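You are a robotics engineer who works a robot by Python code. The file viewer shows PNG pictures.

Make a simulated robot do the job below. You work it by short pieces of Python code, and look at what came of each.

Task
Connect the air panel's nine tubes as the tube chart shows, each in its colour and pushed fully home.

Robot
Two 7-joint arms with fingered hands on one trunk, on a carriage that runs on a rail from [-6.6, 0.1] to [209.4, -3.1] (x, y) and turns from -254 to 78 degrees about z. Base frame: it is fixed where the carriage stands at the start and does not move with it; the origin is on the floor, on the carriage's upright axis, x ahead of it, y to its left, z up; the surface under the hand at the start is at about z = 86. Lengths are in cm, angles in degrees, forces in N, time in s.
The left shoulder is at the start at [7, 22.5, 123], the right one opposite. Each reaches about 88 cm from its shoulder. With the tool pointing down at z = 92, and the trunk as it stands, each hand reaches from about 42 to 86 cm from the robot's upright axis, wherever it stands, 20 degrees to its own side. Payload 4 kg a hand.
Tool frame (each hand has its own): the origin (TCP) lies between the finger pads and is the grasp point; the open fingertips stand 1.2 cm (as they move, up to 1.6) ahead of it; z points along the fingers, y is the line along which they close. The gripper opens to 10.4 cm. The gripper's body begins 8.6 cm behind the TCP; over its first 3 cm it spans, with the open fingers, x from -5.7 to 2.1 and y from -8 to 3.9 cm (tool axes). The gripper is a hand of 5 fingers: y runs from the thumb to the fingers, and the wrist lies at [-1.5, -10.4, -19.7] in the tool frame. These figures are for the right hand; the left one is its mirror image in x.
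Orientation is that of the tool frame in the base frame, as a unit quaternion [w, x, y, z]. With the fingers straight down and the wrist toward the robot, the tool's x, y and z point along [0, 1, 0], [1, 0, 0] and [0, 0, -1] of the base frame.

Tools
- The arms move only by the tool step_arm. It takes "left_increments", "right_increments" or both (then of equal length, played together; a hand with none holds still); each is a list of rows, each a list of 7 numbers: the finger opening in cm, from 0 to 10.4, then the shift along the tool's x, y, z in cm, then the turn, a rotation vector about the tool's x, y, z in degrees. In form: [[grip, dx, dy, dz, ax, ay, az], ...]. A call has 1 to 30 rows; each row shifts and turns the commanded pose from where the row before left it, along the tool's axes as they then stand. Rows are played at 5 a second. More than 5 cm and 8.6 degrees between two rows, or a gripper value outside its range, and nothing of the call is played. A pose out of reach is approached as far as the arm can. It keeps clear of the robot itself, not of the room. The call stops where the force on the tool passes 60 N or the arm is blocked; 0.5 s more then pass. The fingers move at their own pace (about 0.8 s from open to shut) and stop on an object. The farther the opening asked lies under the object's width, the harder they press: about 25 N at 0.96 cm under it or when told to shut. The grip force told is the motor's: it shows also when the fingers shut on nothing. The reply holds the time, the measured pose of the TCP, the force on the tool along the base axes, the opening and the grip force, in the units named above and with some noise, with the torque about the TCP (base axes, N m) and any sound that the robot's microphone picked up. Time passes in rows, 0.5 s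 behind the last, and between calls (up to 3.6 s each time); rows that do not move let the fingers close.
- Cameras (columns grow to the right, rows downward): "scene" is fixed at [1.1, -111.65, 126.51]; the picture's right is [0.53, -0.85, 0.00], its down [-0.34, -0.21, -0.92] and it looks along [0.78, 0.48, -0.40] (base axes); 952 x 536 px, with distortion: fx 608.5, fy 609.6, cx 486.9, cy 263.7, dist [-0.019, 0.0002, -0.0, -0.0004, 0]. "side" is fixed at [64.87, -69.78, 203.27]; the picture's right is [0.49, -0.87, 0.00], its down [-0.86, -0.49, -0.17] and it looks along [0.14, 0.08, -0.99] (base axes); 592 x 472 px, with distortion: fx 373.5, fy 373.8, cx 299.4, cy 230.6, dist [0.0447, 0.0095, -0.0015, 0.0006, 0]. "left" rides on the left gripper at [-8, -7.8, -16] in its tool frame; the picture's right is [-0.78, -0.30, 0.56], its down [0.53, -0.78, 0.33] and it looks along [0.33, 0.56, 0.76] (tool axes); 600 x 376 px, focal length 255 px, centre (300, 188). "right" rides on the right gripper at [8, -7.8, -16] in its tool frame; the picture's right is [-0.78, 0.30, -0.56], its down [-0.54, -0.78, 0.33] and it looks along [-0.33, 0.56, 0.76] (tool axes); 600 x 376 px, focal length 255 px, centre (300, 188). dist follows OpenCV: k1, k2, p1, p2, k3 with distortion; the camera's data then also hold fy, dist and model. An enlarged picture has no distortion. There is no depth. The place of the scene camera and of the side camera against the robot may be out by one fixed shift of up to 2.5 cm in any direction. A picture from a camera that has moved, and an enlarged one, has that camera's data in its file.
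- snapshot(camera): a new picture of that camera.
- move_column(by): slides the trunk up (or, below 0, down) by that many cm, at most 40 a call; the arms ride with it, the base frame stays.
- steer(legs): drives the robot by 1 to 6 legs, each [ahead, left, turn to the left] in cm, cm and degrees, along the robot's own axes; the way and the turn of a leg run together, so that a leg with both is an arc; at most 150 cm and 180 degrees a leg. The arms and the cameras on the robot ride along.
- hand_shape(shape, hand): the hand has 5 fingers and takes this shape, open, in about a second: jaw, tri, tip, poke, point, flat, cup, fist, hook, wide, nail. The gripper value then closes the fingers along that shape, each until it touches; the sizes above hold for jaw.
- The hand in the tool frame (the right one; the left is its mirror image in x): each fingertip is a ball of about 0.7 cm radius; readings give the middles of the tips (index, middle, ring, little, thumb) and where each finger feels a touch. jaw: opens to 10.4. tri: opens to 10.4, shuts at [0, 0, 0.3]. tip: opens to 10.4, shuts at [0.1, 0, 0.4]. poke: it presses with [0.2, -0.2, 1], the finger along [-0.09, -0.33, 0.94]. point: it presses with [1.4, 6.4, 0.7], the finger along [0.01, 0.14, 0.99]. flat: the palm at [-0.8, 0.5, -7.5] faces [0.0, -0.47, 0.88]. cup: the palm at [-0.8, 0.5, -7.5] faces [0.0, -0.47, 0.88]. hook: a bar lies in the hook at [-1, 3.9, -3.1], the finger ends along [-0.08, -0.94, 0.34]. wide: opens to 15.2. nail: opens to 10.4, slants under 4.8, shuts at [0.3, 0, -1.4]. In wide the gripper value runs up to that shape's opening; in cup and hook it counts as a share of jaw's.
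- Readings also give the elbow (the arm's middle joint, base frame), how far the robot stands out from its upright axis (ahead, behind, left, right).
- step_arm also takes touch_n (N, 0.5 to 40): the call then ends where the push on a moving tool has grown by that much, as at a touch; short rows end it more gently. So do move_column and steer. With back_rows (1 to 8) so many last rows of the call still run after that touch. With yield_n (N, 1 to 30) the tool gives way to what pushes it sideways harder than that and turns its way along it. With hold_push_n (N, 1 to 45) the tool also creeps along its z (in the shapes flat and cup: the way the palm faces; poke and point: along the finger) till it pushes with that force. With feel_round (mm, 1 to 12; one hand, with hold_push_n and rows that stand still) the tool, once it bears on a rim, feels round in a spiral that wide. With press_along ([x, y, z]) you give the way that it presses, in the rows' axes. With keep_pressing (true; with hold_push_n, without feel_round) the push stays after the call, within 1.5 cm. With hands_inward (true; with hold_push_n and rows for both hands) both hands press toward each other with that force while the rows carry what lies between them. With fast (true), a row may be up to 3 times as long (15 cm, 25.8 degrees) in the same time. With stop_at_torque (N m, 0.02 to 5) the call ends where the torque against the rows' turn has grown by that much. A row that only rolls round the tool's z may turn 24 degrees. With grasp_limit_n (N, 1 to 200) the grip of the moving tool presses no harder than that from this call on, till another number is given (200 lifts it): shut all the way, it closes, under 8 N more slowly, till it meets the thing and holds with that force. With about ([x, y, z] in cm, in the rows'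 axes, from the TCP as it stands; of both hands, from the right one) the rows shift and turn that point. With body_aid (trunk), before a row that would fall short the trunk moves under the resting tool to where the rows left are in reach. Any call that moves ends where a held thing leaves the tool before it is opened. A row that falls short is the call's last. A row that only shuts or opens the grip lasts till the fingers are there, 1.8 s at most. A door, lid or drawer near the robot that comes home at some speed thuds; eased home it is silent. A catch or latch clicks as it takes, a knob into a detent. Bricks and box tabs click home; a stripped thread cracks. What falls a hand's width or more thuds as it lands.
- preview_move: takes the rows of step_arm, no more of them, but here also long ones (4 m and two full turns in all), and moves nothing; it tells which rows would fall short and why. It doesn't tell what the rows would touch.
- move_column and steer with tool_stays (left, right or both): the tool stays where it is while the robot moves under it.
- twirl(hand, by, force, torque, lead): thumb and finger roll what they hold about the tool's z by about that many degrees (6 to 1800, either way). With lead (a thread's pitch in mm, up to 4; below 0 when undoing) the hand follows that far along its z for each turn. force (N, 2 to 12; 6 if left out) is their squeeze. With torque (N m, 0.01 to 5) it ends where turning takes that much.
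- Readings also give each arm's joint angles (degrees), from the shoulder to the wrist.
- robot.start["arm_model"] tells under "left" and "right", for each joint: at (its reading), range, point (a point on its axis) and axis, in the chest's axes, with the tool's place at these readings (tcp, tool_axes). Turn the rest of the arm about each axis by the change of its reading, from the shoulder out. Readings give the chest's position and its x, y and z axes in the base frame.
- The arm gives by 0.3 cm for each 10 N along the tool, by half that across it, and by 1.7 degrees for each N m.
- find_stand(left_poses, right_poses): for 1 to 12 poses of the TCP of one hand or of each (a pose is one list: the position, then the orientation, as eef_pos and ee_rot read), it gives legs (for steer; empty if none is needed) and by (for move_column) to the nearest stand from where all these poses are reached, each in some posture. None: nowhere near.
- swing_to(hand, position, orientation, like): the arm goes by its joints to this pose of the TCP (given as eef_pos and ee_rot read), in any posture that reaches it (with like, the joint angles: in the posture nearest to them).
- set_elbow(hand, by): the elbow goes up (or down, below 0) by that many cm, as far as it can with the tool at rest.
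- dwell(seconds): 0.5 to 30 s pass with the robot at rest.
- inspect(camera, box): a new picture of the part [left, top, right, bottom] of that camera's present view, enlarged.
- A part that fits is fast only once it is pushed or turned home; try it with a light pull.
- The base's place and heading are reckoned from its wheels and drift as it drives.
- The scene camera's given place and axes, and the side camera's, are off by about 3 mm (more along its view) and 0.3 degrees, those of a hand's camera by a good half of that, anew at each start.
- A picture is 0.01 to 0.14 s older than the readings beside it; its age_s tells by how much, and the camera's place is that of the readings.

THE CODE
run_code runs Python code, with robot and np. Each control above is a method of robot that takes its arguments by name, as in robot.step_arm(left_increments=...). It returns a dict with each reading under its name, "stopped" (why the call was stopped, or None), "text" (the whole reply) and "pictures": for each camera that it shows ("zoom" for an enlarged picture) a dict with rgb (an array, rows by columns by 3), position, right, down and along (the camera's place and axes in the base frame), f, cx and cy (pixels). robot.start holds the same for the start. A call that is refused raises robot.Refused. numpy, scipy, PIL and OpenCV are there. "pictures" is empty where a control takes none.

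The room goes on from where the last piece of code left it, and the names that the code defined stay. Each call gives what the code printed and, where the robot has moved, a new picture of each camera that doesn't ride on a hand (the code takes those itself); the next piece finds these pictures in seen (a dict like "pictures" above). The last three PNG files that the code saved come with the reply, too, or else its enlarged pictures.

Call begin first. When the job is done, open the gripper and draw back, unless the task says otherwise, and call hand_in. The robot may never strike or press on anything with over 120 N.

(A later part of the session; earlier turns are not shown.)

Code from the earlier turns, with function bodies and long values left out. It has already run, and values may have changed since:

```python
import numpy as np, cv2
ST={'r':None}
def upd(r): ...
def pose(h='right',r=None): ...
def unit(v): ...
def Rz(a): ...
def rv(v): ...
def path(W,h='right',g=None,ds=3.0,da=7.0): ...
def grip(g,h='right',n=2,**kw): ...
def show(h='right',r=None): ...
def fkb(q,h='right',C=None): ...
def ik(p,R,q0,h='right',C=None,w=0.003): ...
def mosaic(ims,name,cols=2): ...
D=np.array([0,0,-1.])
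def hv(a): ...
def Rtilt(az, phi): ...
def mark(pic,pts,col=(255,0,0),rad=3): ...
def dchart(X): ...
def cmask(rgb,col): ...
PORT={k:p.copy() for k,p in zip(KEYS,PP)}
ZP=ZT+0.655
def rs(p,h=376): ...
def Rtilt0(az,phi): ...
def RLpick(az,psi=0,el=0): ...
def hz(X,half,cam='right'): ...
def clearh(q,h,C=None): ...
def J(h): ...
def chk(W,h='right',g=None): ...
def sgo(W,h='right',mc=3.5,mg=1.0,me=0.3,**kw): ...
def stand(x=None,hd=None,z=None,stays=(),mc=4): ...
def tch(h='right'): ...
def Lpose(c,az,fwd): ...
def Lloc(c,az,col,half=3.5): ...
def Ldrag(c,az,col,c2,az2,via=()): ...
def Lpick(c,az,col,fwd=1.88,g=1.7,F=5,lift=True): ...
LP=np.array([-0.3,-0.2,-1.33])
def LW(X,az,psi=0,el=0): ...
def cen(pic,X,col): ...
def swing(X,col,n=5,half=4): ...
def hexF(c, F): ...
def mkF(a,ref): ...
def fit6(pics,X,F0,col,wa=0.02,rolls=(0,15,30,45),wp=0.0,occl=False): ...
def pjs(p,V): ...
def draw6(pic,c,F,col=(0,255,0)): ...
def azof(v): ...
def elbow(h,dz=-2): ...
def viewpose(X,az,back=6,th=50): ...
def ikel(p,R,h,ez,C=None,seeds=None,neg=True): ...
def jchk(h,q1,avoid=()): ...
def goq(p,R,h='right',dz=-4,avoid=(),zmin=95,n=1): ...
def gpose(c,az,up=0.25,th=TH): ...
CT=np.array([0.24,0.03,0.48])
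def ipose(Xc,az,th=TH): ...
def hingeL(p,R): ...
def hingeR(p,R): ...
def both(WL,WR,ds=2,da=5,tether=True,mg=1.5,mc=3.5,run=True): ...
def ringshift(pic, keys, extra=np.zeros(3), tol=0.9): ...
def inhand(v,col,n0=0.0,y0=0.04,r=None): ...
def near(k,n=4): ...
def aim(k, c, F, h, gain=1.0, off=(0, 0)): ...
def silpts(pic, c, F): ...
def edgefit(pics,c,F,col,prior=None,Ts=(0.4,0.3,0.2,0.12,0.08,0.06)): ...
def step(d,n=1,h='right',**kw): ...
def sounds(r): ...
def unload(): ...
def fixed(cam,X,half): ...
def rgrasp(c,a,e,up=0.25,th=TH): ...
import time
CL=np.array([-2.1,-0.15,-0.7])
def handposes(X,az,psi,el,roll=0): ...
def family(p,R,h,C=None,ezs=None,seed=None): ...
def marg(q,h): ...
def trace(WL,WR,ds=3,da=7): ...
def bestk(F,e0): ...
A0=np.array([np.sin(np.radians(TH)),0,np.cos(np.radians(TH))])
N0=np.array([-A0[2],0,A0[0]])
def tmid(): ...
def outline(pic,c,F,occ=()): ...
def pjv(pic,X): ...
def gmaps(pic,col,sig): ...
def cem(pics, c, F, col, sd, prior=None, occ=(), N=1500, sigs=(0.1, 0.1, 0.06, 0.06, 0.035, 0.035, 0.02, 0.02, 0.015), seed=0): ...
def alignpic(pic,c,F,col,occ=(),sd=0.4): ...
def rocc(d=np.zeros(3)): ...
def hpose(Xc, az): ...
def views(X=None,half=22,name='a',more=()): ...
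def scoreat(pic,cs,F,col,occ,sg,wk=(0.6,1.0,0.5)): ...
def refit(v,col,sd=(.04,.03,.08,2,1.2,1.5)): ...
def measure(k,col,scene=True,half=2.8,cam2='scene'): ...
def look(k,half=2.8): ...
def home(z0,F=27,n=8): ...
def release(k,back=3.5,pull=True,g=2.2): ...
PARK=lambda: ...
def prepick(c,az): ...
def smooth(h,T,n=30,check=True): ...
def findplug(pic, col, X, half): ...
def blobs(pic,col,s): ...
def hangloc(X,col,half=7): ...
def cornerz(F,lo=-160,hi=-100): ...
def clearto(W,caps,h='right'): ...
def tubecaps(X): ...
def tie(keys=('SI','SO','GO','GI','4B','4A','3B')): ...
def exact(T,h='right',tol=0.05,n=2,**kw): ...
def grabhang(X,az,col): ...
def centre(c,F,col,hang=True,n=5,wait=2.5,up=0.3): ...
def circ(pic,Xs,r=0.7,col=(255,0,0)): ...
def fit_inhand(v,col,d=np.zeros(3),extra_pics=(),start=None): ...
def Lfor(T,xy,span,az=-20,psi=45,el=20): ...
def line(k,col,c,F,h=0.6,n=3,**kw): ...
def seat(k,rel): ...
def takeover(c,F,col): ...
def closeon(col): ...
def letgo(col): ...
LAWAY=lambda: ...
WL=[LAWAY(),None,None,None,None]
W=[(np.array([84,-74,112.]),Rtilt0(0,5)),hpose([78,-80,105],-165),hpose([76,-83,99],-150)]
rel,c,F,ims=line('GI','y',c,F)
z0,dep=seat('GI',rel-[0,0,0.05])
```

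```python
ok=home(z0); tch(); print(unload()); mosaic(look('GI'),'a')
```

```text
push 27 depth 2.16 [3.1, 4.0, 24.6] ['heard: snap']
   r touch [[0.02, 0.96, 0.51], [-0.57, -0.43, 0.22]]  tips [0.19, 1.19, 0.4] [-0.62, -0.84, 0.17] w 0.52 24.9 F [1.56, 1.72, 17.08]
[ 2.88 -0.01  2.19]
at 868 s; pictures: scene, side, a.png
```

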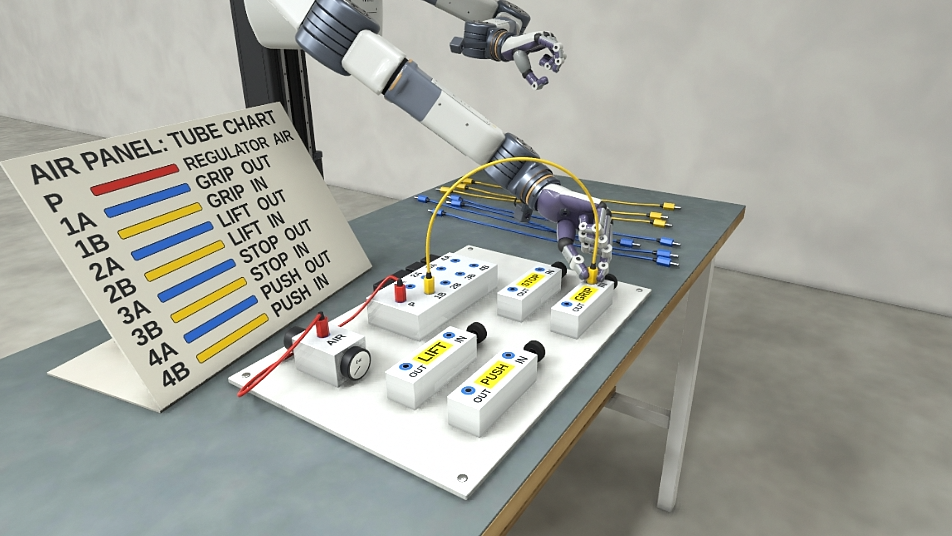

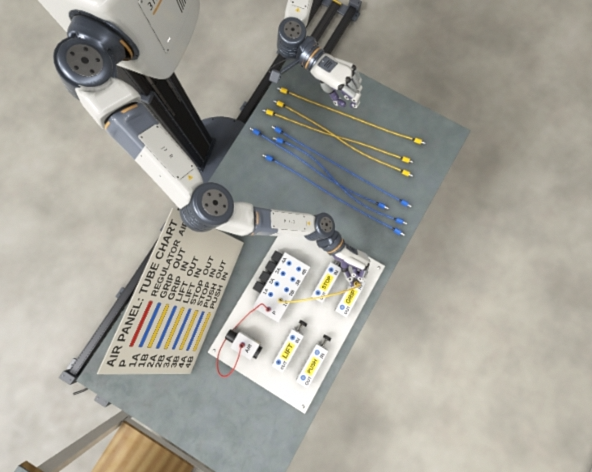

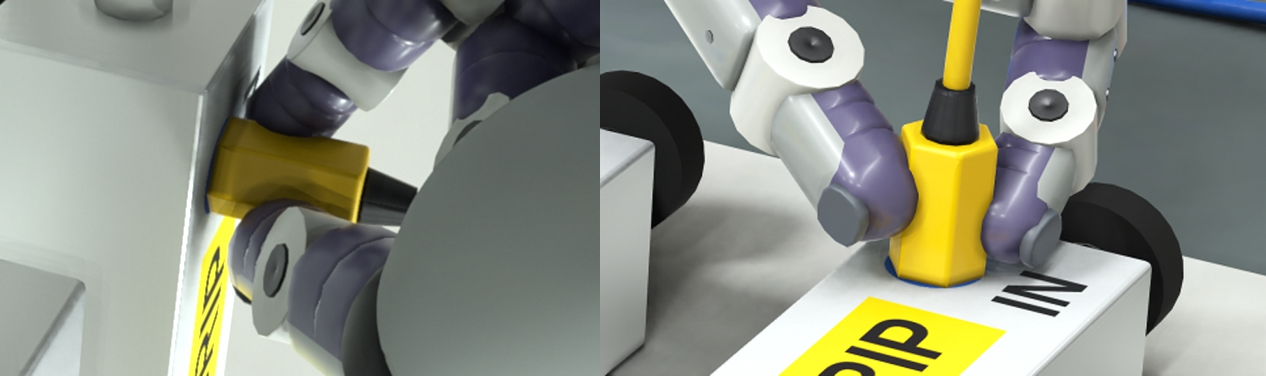

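```python
release('GI'); p,R=pose(); sgo([(p+[5,4,5],R),(p+[6,8,20],R)],g=2.6); stand(z=140)
mosaic(look('GI')[1:]+[rs(fixed('scene',PORT['1B']+[0,0,1.4],3))],'a')
src='''
from scipy.optimize import brentq
def arch(a,b,L=44.3,n=23):
    # planar elastica with upright ends, weight ignored
    A=PORT[a]+[0,0,3.05]; B=PORT[b]+[0,0,3.05]; d=np.linalg.norm((B-A)[:2]); u=unit((B-A)*[1,1,0]); s=(np.arange(n)+.5)/n
    def shape(k):
        th=np.pi/2*(1-2*s)+k*np.sin(2*np.pi*s); return np.r_[0,np.cumsum(np.cos(th))]*L/n,np.r_[0,np.cumsum(np.sin(th))]*L/n
    k=brentq(lambda k:shape(k)[0][-1]-d,-0.65,1.5); x,z=shape(k)
    return A+x[:,None]*u+z[:,None]*[0,0,1]+np.linspace(0,1,n+1)[:,None]*[0,0,(B-A)[2]]
HS=np.array([[0,1.5,.35,.75],[0,2.4,-1.3,.9],[0,3.6,-3.3,1],[0,3.6,-6,1.2],[0,-1.6,.2,.85],[0.2,-3,-1.6,1.0],[0.4,-4.4,-3.8,1.3],[0.5,-4.5,-7,1.9],[0,-4,-10,2.4],
 [-1.6,2,-3.2,1],[-3.2,2,-3.8,1],[-4.7,1.8,-4.6,.9],[-1.6,3.3,-6.5,1.2],[-3.2,3,-7,1.2],[-4.7,2.3,-7.5,1.1],[-.5,1,-9,1.9],[-3.6,0.5,-9.5,1.9],[-1.5,-3,-11.5,3.3],[-1.5,-6,-14.5,3.6],[-1.5,-10.4,-19.7,5],[8.8,-8.6,-17,2.3],[5.5,-9,-17.7,.8],[3,-9.5,-18.5,.8]])
def spheres(p,R,q=None,C=None,h='right'):
    X=p+(HS[:,:3]*[1 if h=='right' else -1,1,1])@R.T; r=HS[:,3]
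    if q is not None:
        pts=fkb(q,h,C)[2]; t=np.linspace(0.15,1,6)[:,None]; X=np.vstack([X,pts[5]+(pts[3]-pts[5])*t]); r=np.r_[r,[4.8]*6]
    return X,r
def clr(X,r,P,rp):
    if len(P)==0: return 99
    return float((np.linalg.norm(X[:,None]-P[None],axis=2)-r[:,None]).min()-rp)
def plugpts(keys): return np.array([PORT[k]+[0,0,z] for k in keys for z in (0.7,1.5,2.4)]).reshape(-1,3)
'''
open('lib8.py','w').write(src); exec(src)
DONE=[('1B','GI')]; PLUGS=['P','AIR','1B','GI']
A_=arch('1B','GI'); p,R=pose(); X_,r_=spheres(p,R)
def drawsp(pic,X,r):
    im=pic['rgb'].copy()
    for x,rr in zip(X,r):
        u=pjs(pic,x)[0]; cv2.circle(im,(int(u[0]),int(u[1])),int(rr*pic['f']/((x-pic['position'])@pic['along'])),(255,0,0),1,cv2.LINE_AA)
    q=dict(pic); q['rgb']=im; return q
mosaic([drawsp(mark(fixed('scene',[75,-70,110],22),A_),X_,r_),drawsp(mark(fixed('side',[78,-68,108],22),A_),X_,r_)],'b')
```

```text
STOPPED: stopped in row 5 (right hand): the force on the tool changed by as much as was asked; the commanded pose now lies on the row's line, as far along as the tool got
pull [3.21, -2.39, -0.1] rose 0.03
   r touch None  tips [0.06, 1.76, 0.29] [0.06, -1.91, 0.29] w 2.16 0.0 F [0.3, 0.1, -0.5]
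at 879 s; pictures: scene, side, a.png, b.png
```

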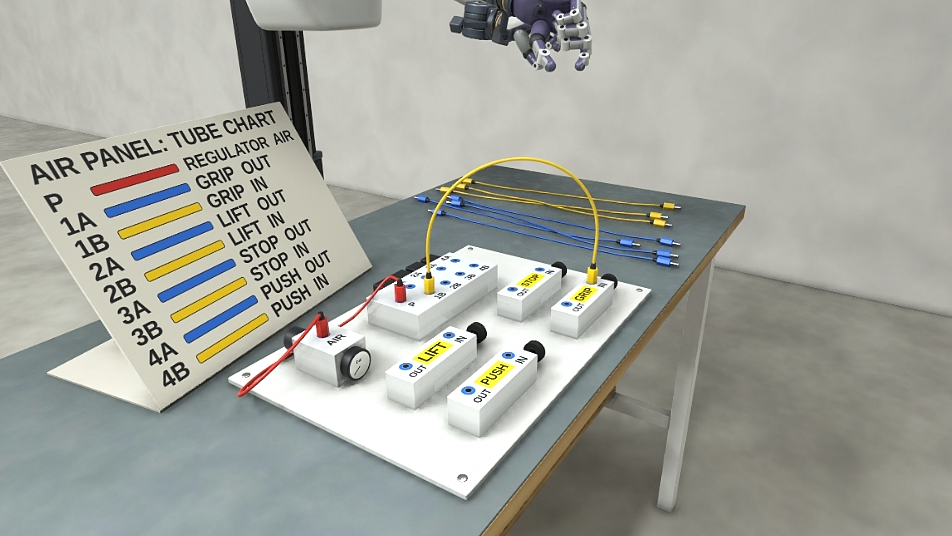

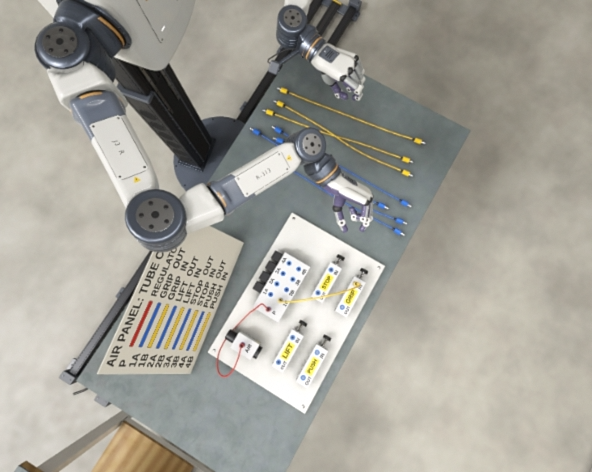

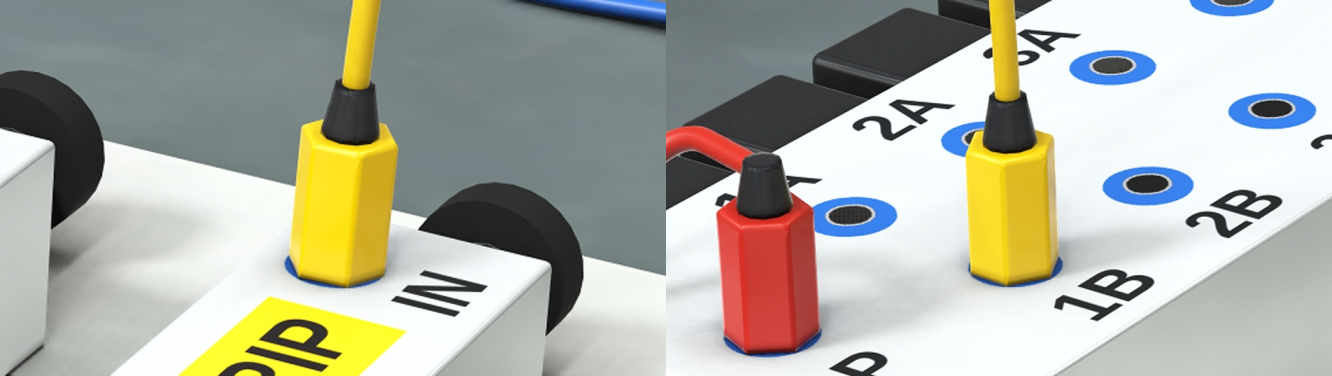

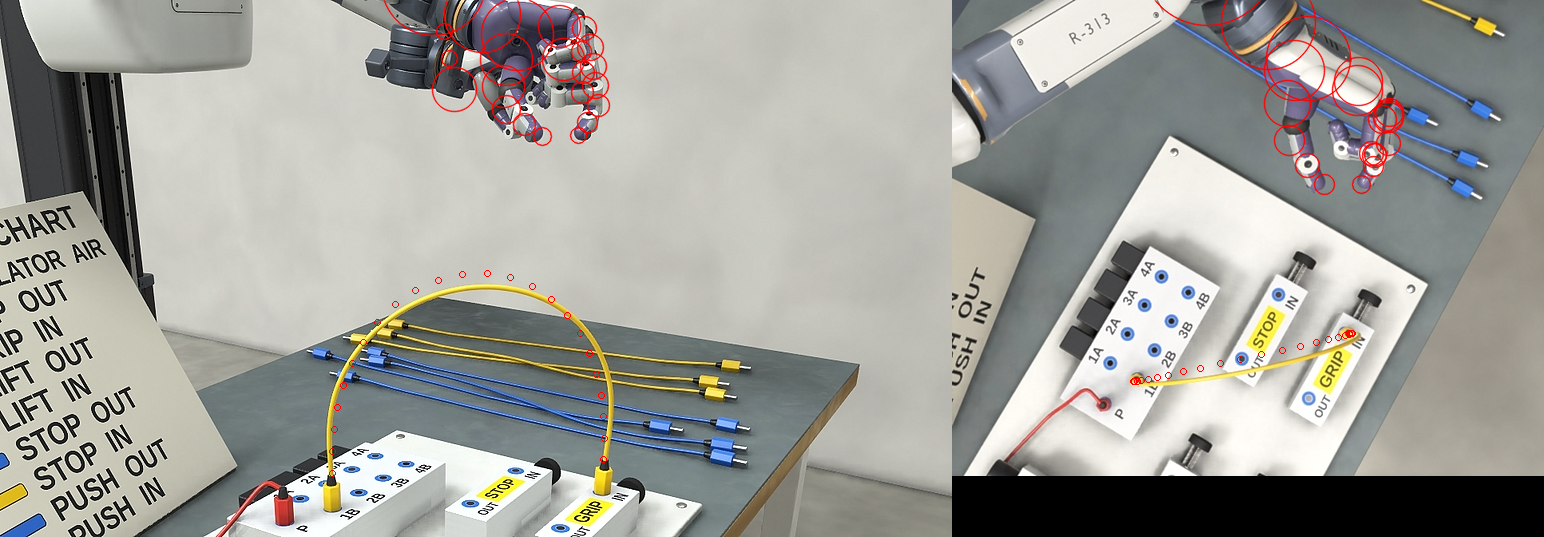

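```python
HELD={'c':np.array([0.25,-0.1,0.55]),'F':mkF(A0,N0)}
order=[('1A','GO'),('2A','LO'),('2B','LI'),('3A','SO'),('3B','SI'),('4A','PO'),('4B','PI')]
done=list(DONE); pl_=list(PLUGS); AZ=list(range(-180,31,15))+[120,135,150,165]
print('az   ',' '.join('%5d'%a for a in AZ))
for a,b in order:
    for k in (a,b):
        Ar=np.vstack([arch(*t) for t in done]); row=[];row2=[];row3=[]
        for az in AZ:
            p,R=hpose(PORT[k]+[0,0,0.6],az); X_,r_=spheres(p,R)
            row.append(clr(X_,r_,Ar,0.2)); row2.append(clr(X_,r_,plugpts(pl_),0.75)); row3.append(min(dchart(x)-r for x,r in zip(X_,r_)))
        print(k,'ar',' '.join('%5.1f'%x for x in row)); print('   pl',' '.join('%5.1f'%x for x in np.minimum(row2,np.array(row3)-2)))
        pl_.append(k)
    done.append((a,b))
```

```text
az     -180  -165  -150  -135  -120  -105   -90   -75   -60   -45   -30   -15     0    15    30   120   135   150   165
1A ar   0.8   1.3   1.8   2.3   2.7   3.1   3.3   3.0   2.6   2.3   2.0   1.5   0.7   0.1  -0.2  -0.5  -0.4  -0.1   0.3
   pl   0.0   0.5   0.6  -2.6  -3.5  -3.2  -3.7  -2.6   0.0  -0.6  -0.6  -0.2  -0.1  -0.9  -1.3   0.2  -0.4  -0.9  -0.6
GO ar  -1.0  -0.9   0.7   0.7  -0.6  -3.4  -0.3   3.4   5.5   6.0   6.5   7.0   7.4   7.1   6.7   1.0  -0.8  -1.3  -2.1
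   pl   2.5   2.2   1.4   1.5   1.9   1.7   0.1   1.0   5.2   5.5   5.9   6.3   6.7   6.3   5.9   0.8   0.5   0.5   1.6
2A ar   3.4   3.1   2.7   2.4   2.1   1.6   0.8   0.1  -0.2   0.2   0.5  -0.7  -0.5  -0.1  -0.0   0.9   2.0   2.5   3.0
   pl   2.4   2.0   1.7  -1.7  -3.4  -3.5  -3.6  -2.0  -1.3  -0.6   0.1  -0.8  -0.7   0.4   0.3   0.5   1.3   1.7   2.1
LO ar  -2.9  -1.1   3.7   8.8   9.7  10.4  11.1  12.3  13.3  14.3  15.5  16.0  16.3  16.7  17.0   1.0  -0.3  -1.3  -4.1
   pl   1.0  -0.3   3.5   2.5   2.1   2.2   3.3   3.6   4.1   3.9   4.5   5.7   6.5   7.5   8.6   4.6   1.8   4.5   4.4
2B ar   0.7   0.1  -0.2   0.2   0.8  -0.5  -0.7   0.1  -0.2  -0.5  -0.9  -4.5  -1.6  -0.5   0.2   1.4   1.9   2.0   1.5
   pl  -0.1  -0.9  -1.3  -0.7  -1.0  -1.5  -0.9  -0.8  -1.3  -0.6  -0.9  -0.6  -0.5  -0.6   0.3   0.9   1.1   0.7   0.5
LI ar  -1.5  -2.8  -1.7   0.9   2.4   3.2   3.5   2.2   1.0  -0.9  -1.8  -1.8  -0.7  -0.7   0.7  -2.9  -1.8   0.2   0.9
   pl   2.4   2.1   1.7   1.9   2.6   3.4   3.1   1.7   0.8   0.5   0.5   1.6   2.6   2.3   1.4   2.0   1.8   4.5   3.7
3A ar   3.4   3.1   2.8   2.4   2.2   1.6   0.8   0.1  -0.1  -1.0  -1.1  -1.7  -3.5  -2.3  -0.8   0.9   2.0   2.5   3.0
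   pl   2.4   2.0   1.6   1.3  -3.1  -3.5  -3.2  -1.5  -1.3  -0.6   0.1  -0.9  -0.7   0.3   0.3   0.5   1.3   1.7   2.1
SO ar   4.2   5.1   4.2   3.0   1.1  -2.0  -2.3  -1.9  -0.8  -2.6  -2.0   1.1   3.7   2.4   1.1  -1.2   0.6   2.3   3.3
   pl   3.8   4.9   3.7   2.5   1.4   0.6   1.0   2.3   2.5   2.6   1.3   2.4   3.3   2.0   1.1   1.6   1.7   2.2   2.8
3B ar   0.8   0.1  -0.1   0.2   0.8  -0.5  -0.7  -0.5  -1.4  -2.1  -1.4  -2.5  -3.1  -1.3  -0.3   1.2   1.3   2.0   1.5
   pl  -0.1  -0.9  -1.3  -0.7  -0.5  -1.0  -0.9  -0.8  -1.2  -0.6  -0.9  -0.6  -0.6  -0.7   0.3   0.9   1.1   0.7   0.5
SI ar   4.3   5.5   5.9   6.4   2.9  -0.9  -2.6  -4.5  -2.7  -0.8  -1.5  -2.5  -1.6  -2.4  -0.4   0.9   1.1   2.3   3.3
   pl   3.8   4.9   5.5   5.5   5.2   3.7   2.7   1.7  -0.2   0.4   0.4   1.5   2.5   2.0   1.1   1.6   1.7   2.2   2.8
4A ar   3.4   3.1   2.8   2.5   2.2   1.6   0.8   0.1  -0.1  -1.0  -1.9  -2.5  -2.2  -1.5  -2.4   0.9   2.0   2.6   3.2
   pl   2.4   2.1   1.7   1.3  -0.4  -3.1  -2.7  -1.0  -1.3  -0.6   0.1  -0.9  -0.7   0.4   0.3   0.5   1.3   1.7   2.1
PO ar  -0.4  -2.8  -0.8  -0.9  -2.2  -2.0  -0.2  -0.2   1.0   1.1   2.3   3.3   4.3   5.5   6.2   5.7   1.7  -0.6   0.6
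   pl   2.1   1.4  -0.0   0.6   0.5   0.3   2.6   2.4   1.6   1.6   2.2   2.8   3.8   4.9   5.5   6.2   5.4   1.2   2.3
4B ar   0.7   0.1  -0.1   0.3   0.8  -0.5  -0.7  -0.3  -1.3  -2.4  -1.8  -2.6  -2.5  -1.1  -1.7   0.4   1.3   2.1   1.5
   pl  -0.1  -0.9  -1.3  -0.6   0.2  -0.7  -0.9  -0.8  -1.3  -0.6  -0.9  -0.6  -0.6  -0.7   0.2   0.9   1.1   0.7   0.5
PI ar  -2.3  -3.8  -3.0  -1.5  -1.7  -2.4  -2.3  -2.1  -0.1  -1.0  -1.2  -1.4  -1.2  -0.6   0.5   3.8   0.4  -2.1  -3.3
   pl   1.7   1.5  -0.5  -0.4   0.5   1.6  -0.7   1.7   0.8   0.5   0.5   1.6   2.5   2.2   1.4   5.2   5.5   1.2   2.3
at 879 s; pictures: none, as the robot has not moved
```

```python
def stands(k,az,Ar,bxs,hds,zs=(136,),top=3,dzs=(-4,-12)):
    p,R=hpose(PORT[k]+[0,0,0.6],az); out=[]
    for bx in bxs:
        for hd in hds:
            for z in zs:
                C=(np.array([bx,-0.0148*bx,z]),Rz(hd))
                sh=C[0]+C[1]@[7,-22.5,0]
                if np.linalg.norm(p+R@[-1.5,-10.4,-19.7]-sh)>69: continue
                for dz in dzs:
                    q=ikel(p,R,'right',z+dz,C,seeds=[[66,55,-108,84,5,-55,55]])
                    if q is None: continue
                    X_,r_=spheres(p,R,q,C); ch=clearh(q,'right',C); a=clr(X_,r_,Ar,0.2)
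                    sc=min(ch-4,(abs(q[5])-20)/4,(marg(q,'right')-5)/3,(q[3]-25)/4,a+3)
                    out.append((round(sc,1),bx,hd,z,np.round(q).astype(int).tolist(),round(ch,1),round(a,1)))
    out.sort(key=lambda t:-t[0]); return out[:top]
t0=time.time()
ARC=lambda n:np.vstack([arch(*t) for t in (DONE+order)[:n]])
for k,n,azs in (('GO',1,(-140,-75,-60)),('LO',2,(-135,-120,-90)),('LI',3,(-120,-105,-90))):
    for az in azs:
        print(k,az)
        for o in stands(k,az,ARC(n),(45,60,75,90,103),(-80,-60,-40,-20),top=2): print('    ',[float(x) if isinstance(x,np.floating) else x for x in o])
print(time.time()-t0)
```

```text
GO -140
     [3.5, 45, -20, 136, [50, 60, -85, 63, 16, -65, 54], 12.3, 0.5]
     [3.5, 60, -60, 136, [70, 18, -116, 45, 23, -52, 51], 10.1, 0.5]
GO -75
     [1.9, 60, -20, 136, [-55, 84, -5, 72, -107, -31, 140], 16.2, 3.4]
     [1.3, 45, -20, 136, [76, 75, -138, 69, -78, -28, 127], 16.1, 3.4]
GO -60
     [4.5, 60, -20, 136, [37, 86, -110, 60, -119, -50, 153], 16.2, 5.5]
     [3.6, 75, -20, 136, [-21, 82, -70, 45, -114, -71, 156], 15.6, 5.5]
LO -135
     [3.0, 45, -60, 136, [65, 41, -107, 83, 4, -66, 54], 7.0, 8.8]
     [3.0, 45, -40, 136, [32, 68, -73, 97, -4, -69, 55], 7.0, 8.8]
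LO -120
     [1.2, 45, -80, 136, [70, 18, -115, 68, 1, -43, 47], 5.2, 9.7]
     [1.2, 45, -60, 136, [61, 49, -103, 87, -6, -52, 48], 5.2, 9.7]
LO -90
     [1.1, 45, -40, 136, [62, 82, -118, 95, -55, -31, 87], 5.1, 11.1]
     [1.1, 60, -60, 136, [79, 69, -136, 84, -85, -26, 115], 5.1, 11.1]
LI -120
     [2.4, 45, -80, 136, [71, 5, -119, 55, 9, -42, 47], 6.4, 2.4]
     [2.4, 45, -60, 136, [67, 36, -109, 79, 1, -55, 50], 6.4, 2.4]
LI -105
     [1.7, 45, -80, 136, [71, 12, -116, 60, -2, -29, 45], 5.7, 3.2]
     [1.7, 45, -60, 136, [64, 43, -105, 82, -9, -40, 45], 5.7, 3.2]
LI -90
     [2.3, 75, -20, 136, [-20, 86, -100, 73, -69, -82, 141], 6.3, 3.5]
     [2.3, 90, -40, 136, [-24, 85, -75, 54, -98, -69, 151], 6.3, 3.5]
37.22169327735901
at 879 s; pictures: none, as the robot has not moved
```

```python
src='''
def obst(extra=()):
    return np.vstack([arch(*t) for t in DONE]+list(extra))
def archclr(W,h='right',Ar=None):
    rows,P=path(W,h,ds=1.5,da=4); q=J(h); Ar=obst() if Ar is None else Ar; out=[]
    for p,R in P:
        q,e=ik(p,R,q,h); X_,r_=spheres(p,R,q,None,h); out.append((clr(X_,r_,Ar,0.2),clr(X_,r_,plugpts(PLUGS),0.75)))
    out=np.array(out); return 'arch %.1f at %d/%d, plugs %.1f'%(out[:,0].min(),out[:,0].argmin()+1,len(out),out[:,1].min())
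def topick(c,az,col,bx=None):
    bx=c[0]-43 if bx is None else bx
    b0=ST['r']['robot x, y, heading'][0]
    sgo([LW([b0+22,-54,120],10,30,0)],'left',g=1.7); print(stand(bx,-80,140))
    W=[(np.array([c[0]-6,-52,112.]),RLpick(35,10)),(np.array([c[0]-1,c[1]-5,103.]),RLpick(az-20)),(np.array([c[0],c[1]+2,95.]),RLpick(az))]
    print(chk(W+[Lpose(c,az,1.88)],'left'),archclr(W,'left')); return W
'''
open('lib8.py','a').write(src); exec(src)
p,R=pose(); sgo([(p+[-4,4,10],R),PARK()])
cB=np.array([98.15,-38.55,ZP]); W=topick(cB,90,'b',bx=58)
```

```text
miss 0.34 0.2
{'chart': np.float64(16.2), 'err': 0, 'gap': np.float64(33.0), 'low': np.float64(118.7)}
{'chart': 13.0, 'err': 0.0, 'gap': 33.0, 'low': 91.3, 'jm': 13.6, 'q': [34, 49, -78, 95, 22, -90, 139], 'pv': 'every row is in reach'} arch 22.1 at 1/28, plugs 31.5
at 887 s; pictures: scene, side
```

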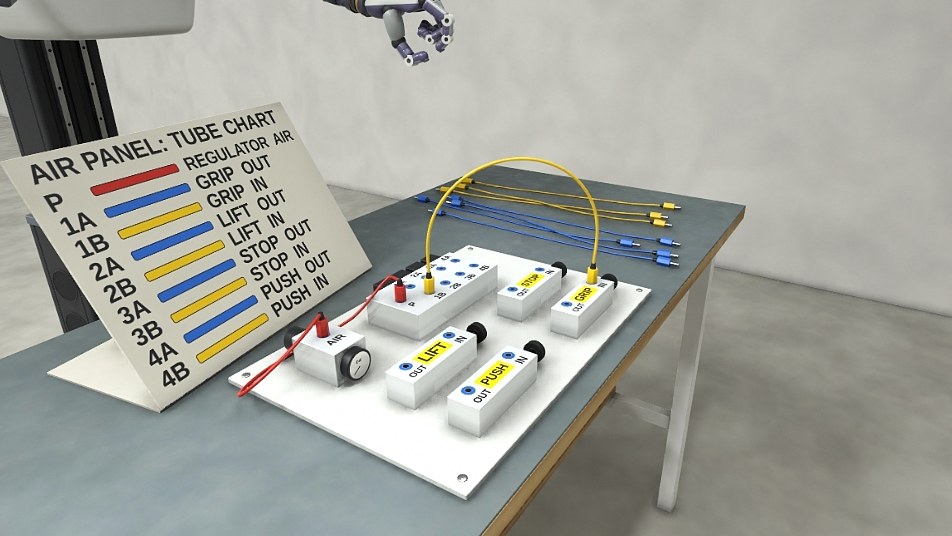

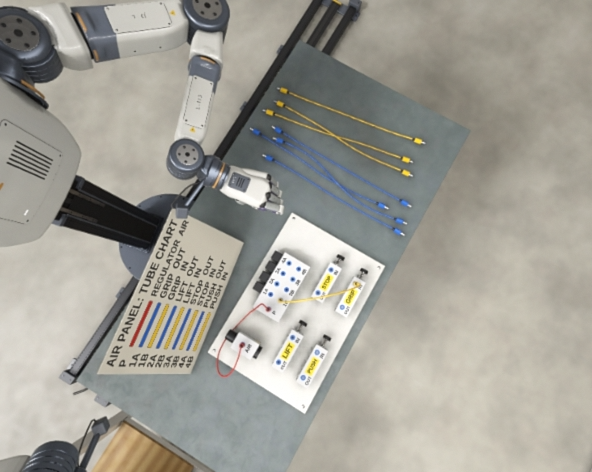

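```python
sgo(W,'left',g=1.7); c,az,v=Lloc(cB,90,'b')
v1=Lpick(c,az,'b'); p,R=pose('left'); X=p+R@CL
mosaic([v,v1,hz(X,2.8,'left'),rs(fixed('scene',X,4))],'a')
```

```text
located [ 98.8  -39.15  86.61] 92.7 0.023
located [ 98.8  -39.1   86.61] 92.3 0.015
STOPPED: stopped in row 7 (left hand): the force on the tool changed by as much as was asked; the commanded pose now lies on the row's line, as far along as the tool got
dz -0.05
   l touch [[-0.52, 1.33, -0.76], None]  tips [-0.37, 1.59, -1.31] [-0.26, -1.62, -1.49] w 1.71 0.1 F [0.22, -0.05, 2.4]
   l touch [[-0.57, 0.55, -1.1], [-0.33, -0.45, -1.43]]  tips [-0.48, 0.63, -1.39] [-0.34, -1.08, -1.63] w 0.27 5.1 F [0.94, 0.36, 2.54]
   l touch [[-0.34, 0.06, -1.29], [-0.36, -0.48, -1.38]]  tips [-0.48, 0.63, -1.39] [-0.34, -1.08, -1.63] w 0.26 5.6 F [-0.2, 0.6, -0.5]
at 899 s; pictures: scene, side, a.png
```

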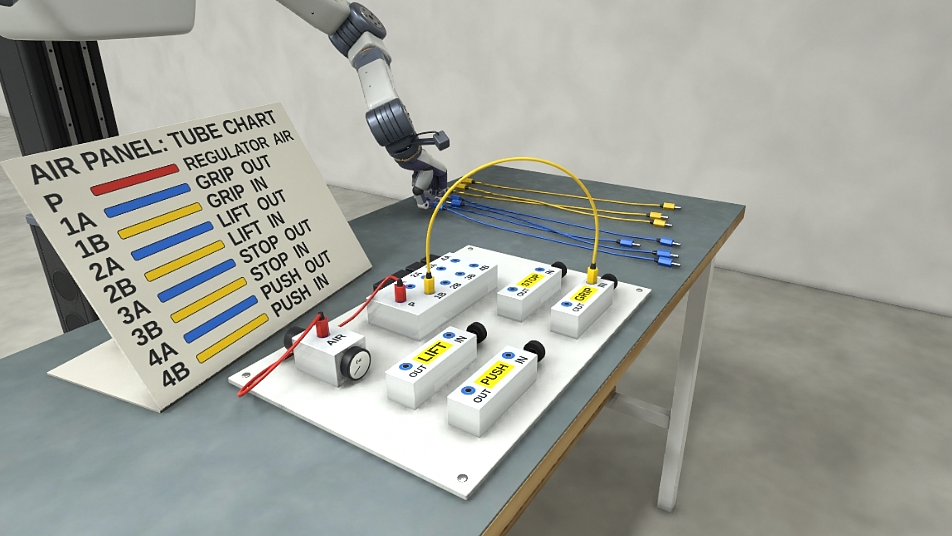

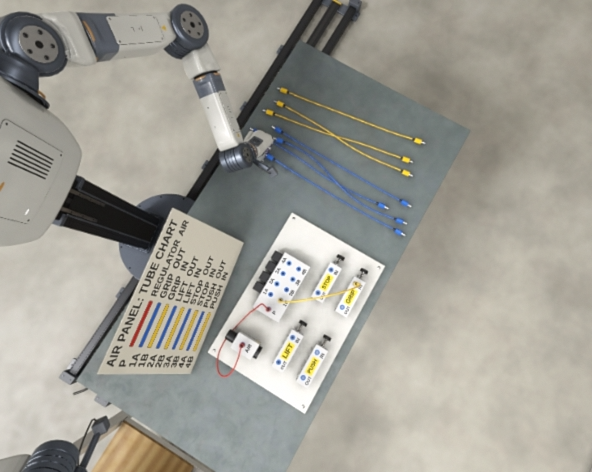

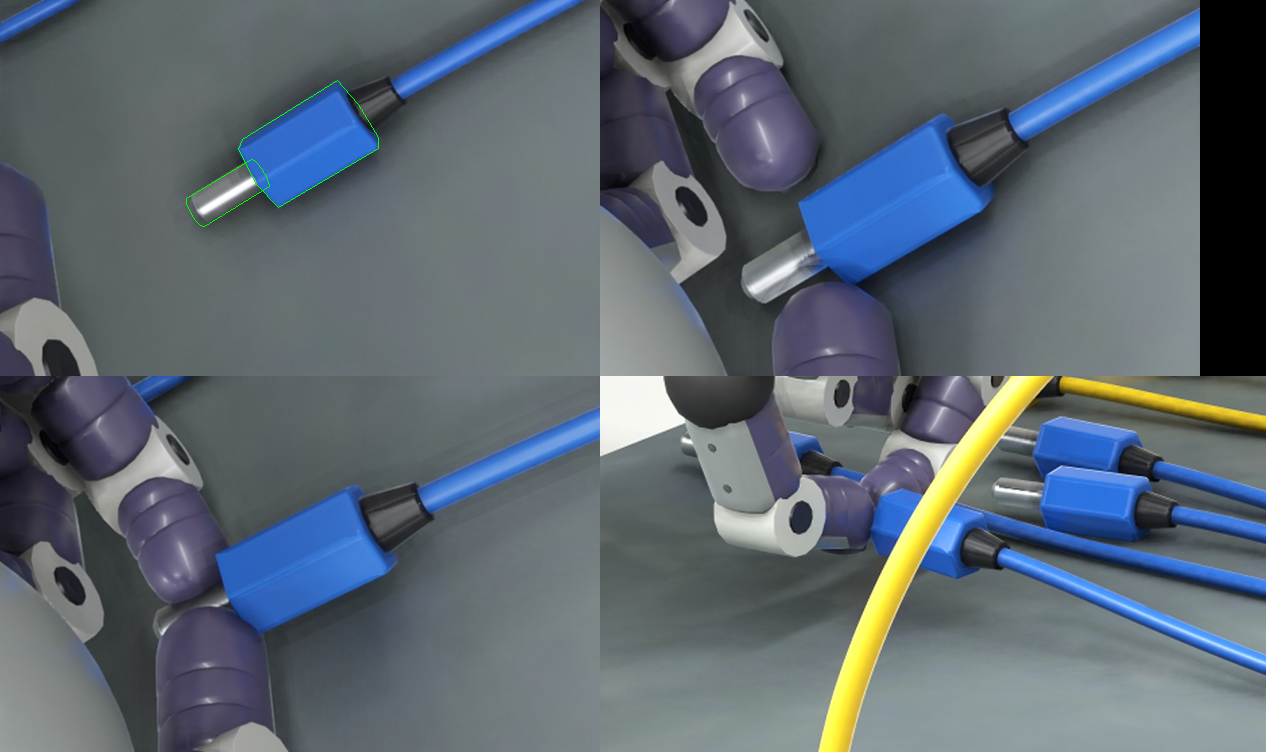

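```python
src='''
def liftup(c,az,x1=None):
    x=c[0]; x1=x if x1 is None else x1
    grip(0,'left',grasp_limit_n=10); grip(0,'left',grasp_limit_n=15); tch('left')
    y=min(c[1],-36)
    W=[LW([x,min(c[1]-0.3,-33),95],az-3),LW([(x+x1)/2+0.5,y-6.5,106],50,12),LW([x1+1,-53,120],20,35,10),LW([x1+1,-59,130],5,45,20)]
    sgo(W,'left',ds=1.2,da=4); tch('left')
    print(stand(103,-80,140,stays=('left',))); tch('left')
def hang(col,X=(94,-63,148)):
    p,R=pose('left'); P0=p+R@LP
    smooth('left',LW([P0[0],-62,146],0,45,22)); smooth('left',LW(X,-10,45,25)); tch('left')
    upd(robot.dwell(seconds=6)); X0=np.array(X)+[-6,0.2,-47.8]; Ys=[]
    for i in range(4):
        upd(robot.dwell(seconds=0.6 if i%2 else 0.9)); Y,P_=hangloc(X0,col); Ys.append(Y); print(Y)
    return Y,P_
'''
open('lib8.py','a').write(src); exec(src)
liftup(c,az); a1=fixed('side',[100,-62,90],22); Y,P_=hang('b'); mosaic([rs(a1)]+[rs(x) for x in P_],'a',cols=3)
```

```text
l touch [[-0.39, 0.13, -1.37], [-0.28, -0.56, -1.38]]  tips [-0.55, 0.55, -1.35] [-0.24, -1.02, -1.47] w 0.0 14.9 F [-0.06, -0.15, -0.02]
   l touch [[-0.32, 0.0, -1.16], [-0.2, -0.43, -1.19]]  tips [-0.45, 0.51, -1.39] [-0.15, -1.05, -1.39] w 0.0 6.1 F [0.2, 0.2, -0.9]
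{'chart': np.float64(17.1), 'err': np.float64(0.0), 'gap': np.float64(11.6), 'low': np.float64(123.6)}
   l touch [[-0.22, 0.01, -1.18], [-0.43, -0.46, -1.11]]  tips [-0.45, 0.51, -1.39] [-0.21, -0.98, -1.52] w 0.0 7.0 F [-0.7, 0.3, -1.2]
   l touch [[-0.19, -0.02, -1.06], [-0.36, -0.52, -1.08]]  tips [-0.45, 0.51, -1.39] [-0.21, -0.98, -1.52] w 0.01 7.4 F [-0.3, 0.1, -1.2]
None
None
None
None
at 942 s; pictures: scene, side, a.png
```

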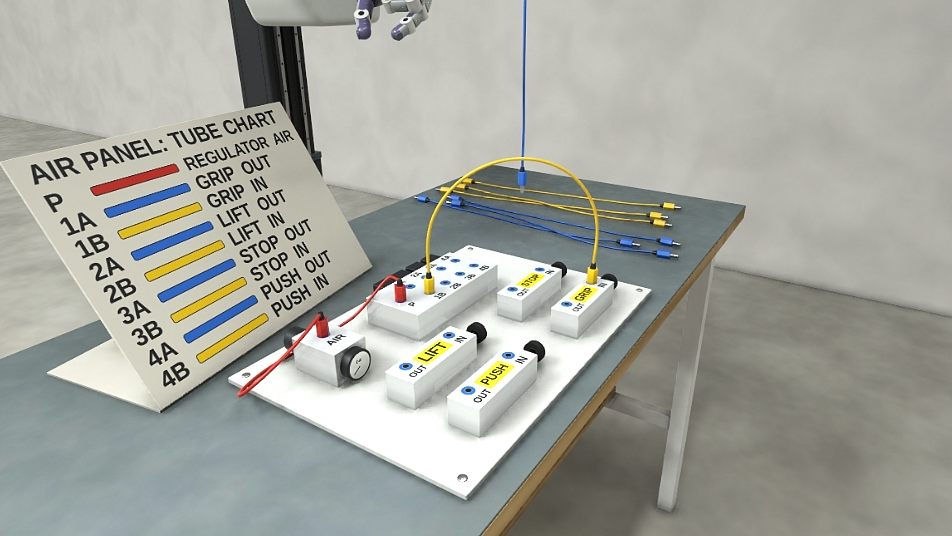

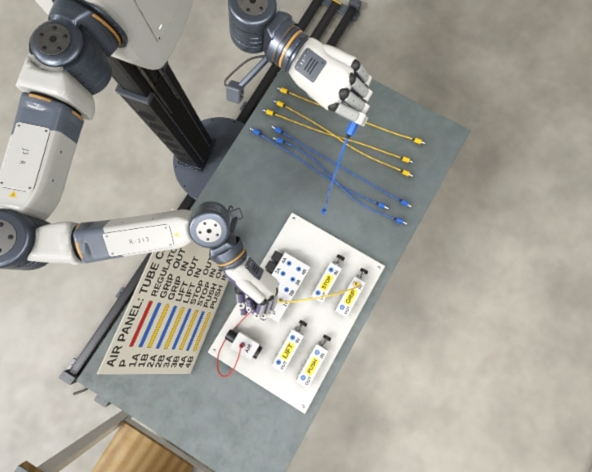

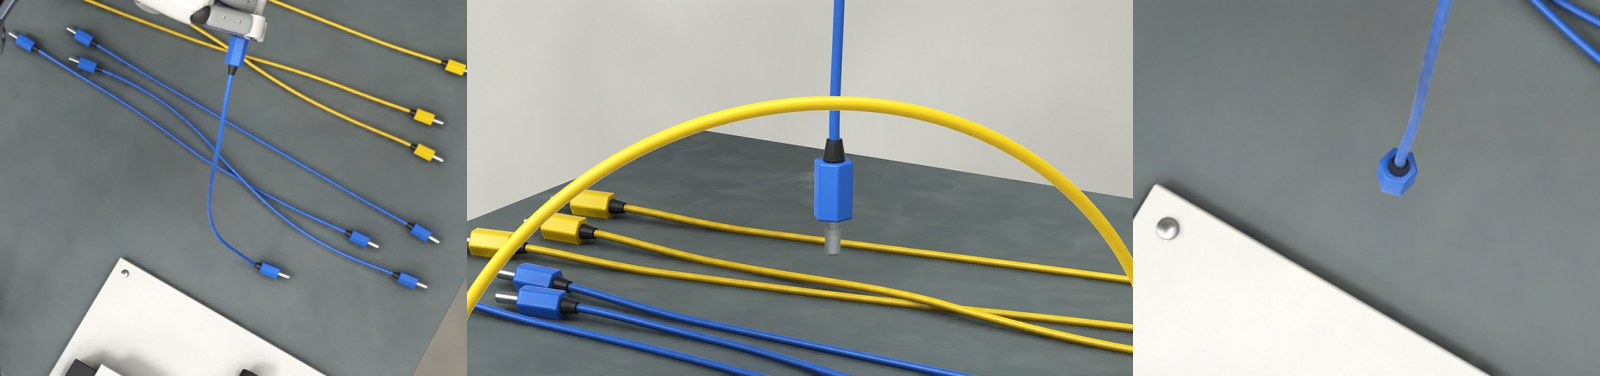

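```python
src='''
from scipy.ndimage import binary_fill_holes
def blobs(pic,col,s):
    m=cmask(pic['rgb'],col); k=max(3,int(0.15*s)|1); m=cv2.morphologyEx(m,cv2.MORPH_CLOSE,np.ones((k,k),np.uint8))
    h=binary_fill_holes(m).astype(np.uint8)-m; N,lab,st,ce=cv2.connectedComponentsWithStats(h)
    for i in range(1,N):
        if st[i,4]<1.0*s*s: m[lab==i]=1
    n=max(3,int(0.75*s)|1); mo=cv2.morphologyEx(m,cv2.MORPH_OPEN,cv2.getStructuringElement(cv2.MORPH_ELLIPSE,(n,n))); N,lab,st,ce=cv2.connectedComponentsWithStats(mo)
    return [ce[i] for i in range(1,N) if st[i,4]>0.7*s*s]
'''
open('lib8.py','a').write(src); exec(src)
grip(0,'left',n=3,grasp_limit_n=15); tch('left')
for i in range(3):
    upd(robot.dwell(seconds=0.6 if i%2 else 0.9)); Y,P_=hangloc([88,-62.8,100.2],'b'); print(Y)
tch('left'); p,R=pose('left'); mosaic([hz(p+R@CL,2.8,'left'),fixed('side',Y,3)],'a')
```

```text
l touch [[-0.15, -0.01, -0.99], [-0.38, -0.49, -1.04]]  tips [-0.45, 0.51, -1.39] [-0.21, -0.98, -1.52] w 0.01 7.9 F [-0.02, -0.05, -0.23]
[ 89.17 -63.4   99.93]
[ 89.17 -63.4   99.93]
[ 89.17 -63.4   99.93]
   l touch [[-0.23, 0.04, -1.01], [-0.38, -0.48, -1.18]]  tips [-0.45, 0.51, -1.39] [-0.21, -0.98, -1.52] w 0.01 7.7 F [-0.07, 0.13, -0.19]
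at 945 s; pictures: scene, side, a.png
```

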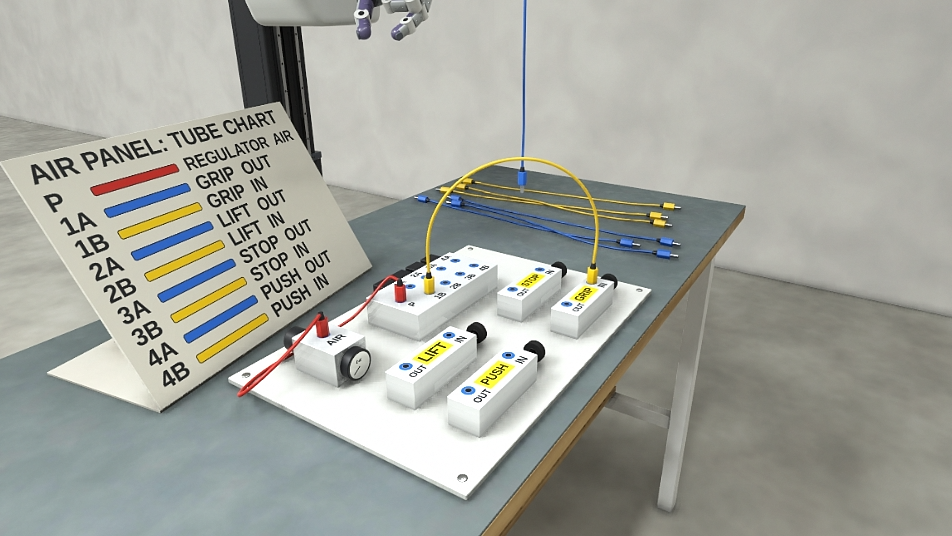

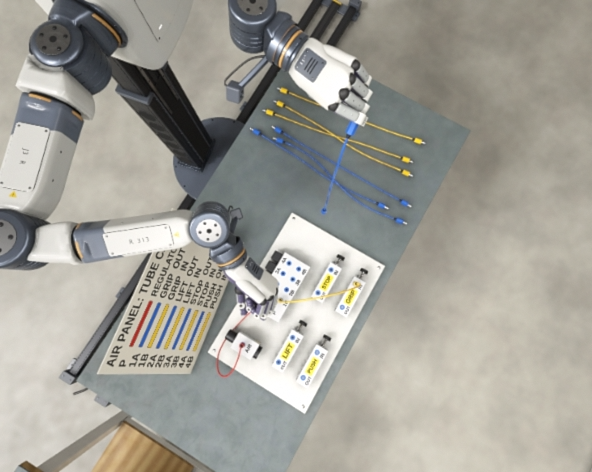

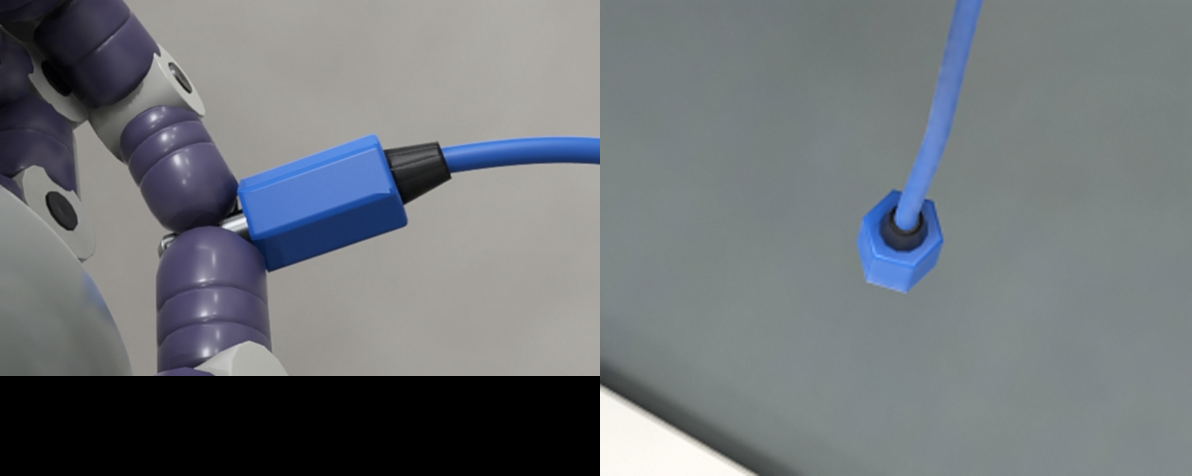

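```python
src='''
def gohang(X,col):
    az=-145; W=[(X+[-16,10,20],Rtilt(-150,50)),(X+[0,10,12],Rtilt(-145,50)),viewpose(X,az,7)]
    cl=clearto(W,tubecaps(X)); print('tube',cl,archclr(W))
    if cl<1.5: raise RuntimeError('near tube')
    sgo(W,g=2.6,ds=2.5); upd(robot.dwell(seconds=2))
    v=hz(X,2.8); c,F,e,o=fit6([v],X,mkF(D,np.array([1.,0,0])),col); az=cornerz(F,-170,-110); print('plug',c,F[:,2],round(az,1),round(e,3))
    if e>0.03: mosaic([draw6(v,c,F)],'a'); raise RuntimeError('poor fit')
    p,R=gpose(c,az); sgo([viewpose(c,az,7),(p-R[:,2]*2.6,R)],ds=1.0,da=4); upd(robot.dwell(seconds=2))
    v=hz(c,2.8); c2,F2,e,o=fit6([v],c,mkF(D,hv(az)),col,rolls=(0,-15,15)); print('plug',c2,round(cornerz(F2,az-30,az+30),1),round(e,3))
    if e<0.02: c,F=c2,F2
    p,R=gpose(c,cornerz(F,az-30,az+30)); sgo([(p-R[:,2]*1.4,R),(p,R)],ds=0.5,da=2)
    return centre(c,F,col)
def heldfit(col):
    upd(robot.dwell(seconds=1)); p,R=pose(); v=hz(p+R@CT,2.8); ct,Ft,sc=fit_inhand(v,col)
    s2,dl,F2,sc2=alignpic(fixed('scene',p,3),p+R@ct,R@Ft,col,rocc()); t2,dl2,F3,sc3=alignpic(fixed('side',p,3.0),p+R@ct,R@Ft,col,rocc())
    ct,Ft,sc=fit_inhand(v,col,extra_pics=[s2,t2],start=(ct,Ft)); HELD['c'],HELD['F']=ct,Ft; print('held',ct,Ft[:,2],sc,dl,dl2)
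    return [draw6(v,p+R@ct,R@Ft),rs(draw6(s2,p+R@ct,R@Ft)),rs(draw6(t2,p+R@ct,R@Ft))]
'''
open('lib8.py','a').write(src); exec(src)
c,F=gohang(Y,'b'); closeon('b'); mosaic(heldfit('b'),'a',cols=3); show()
```

```text
tube 2.9 arch 15.5 at 5/33, plugs 27.8
plug [ 88.39 -63.77  99.9 ] [-0. -0. -1.] -138.2 0.021
miss 0.33 0.5
plug [ 88.4  -63.71  99.79] -134.9 0.009
  centre: along 0.06 y -0.29 N 0.2 turn 0.9 fit 0.008
  centre: along -0.06 y 0.01 N 0.01 turn 1.0 fit 0.009
   r touch [[0.3, 0.59, -1.05], [0.03, -0.71, -0.79]]  tips [0.33, 0.28, 0.43] [-0.29, -0.74, 0.3] w 0.0 11.0 F [-0.23, -0.03, 0.06]
Traceback (most recent call last):
  File "code149", line 21, in <module>
    c,F=gohang(Y,'b'); closeon('b'); mosaic(heldfit('b'),'a',cols=3); show()
                       ~~~~~~~^^^^^
  File "code137", line 12, in closeon
    if not(t and t[0] and t[4]) or ST['r']['right_grip_width']<0.5: raise RuntimeError('poor grasp')
                                                                    ^^^^^^^^^^^^^^^^^^^^^^^^^^^^^^^^
RuntimeError: poor grasp
at 968 s; pictures: scene, side, 1288_zoom.png, 1292_zoom.png, 1295_zoom.png
```

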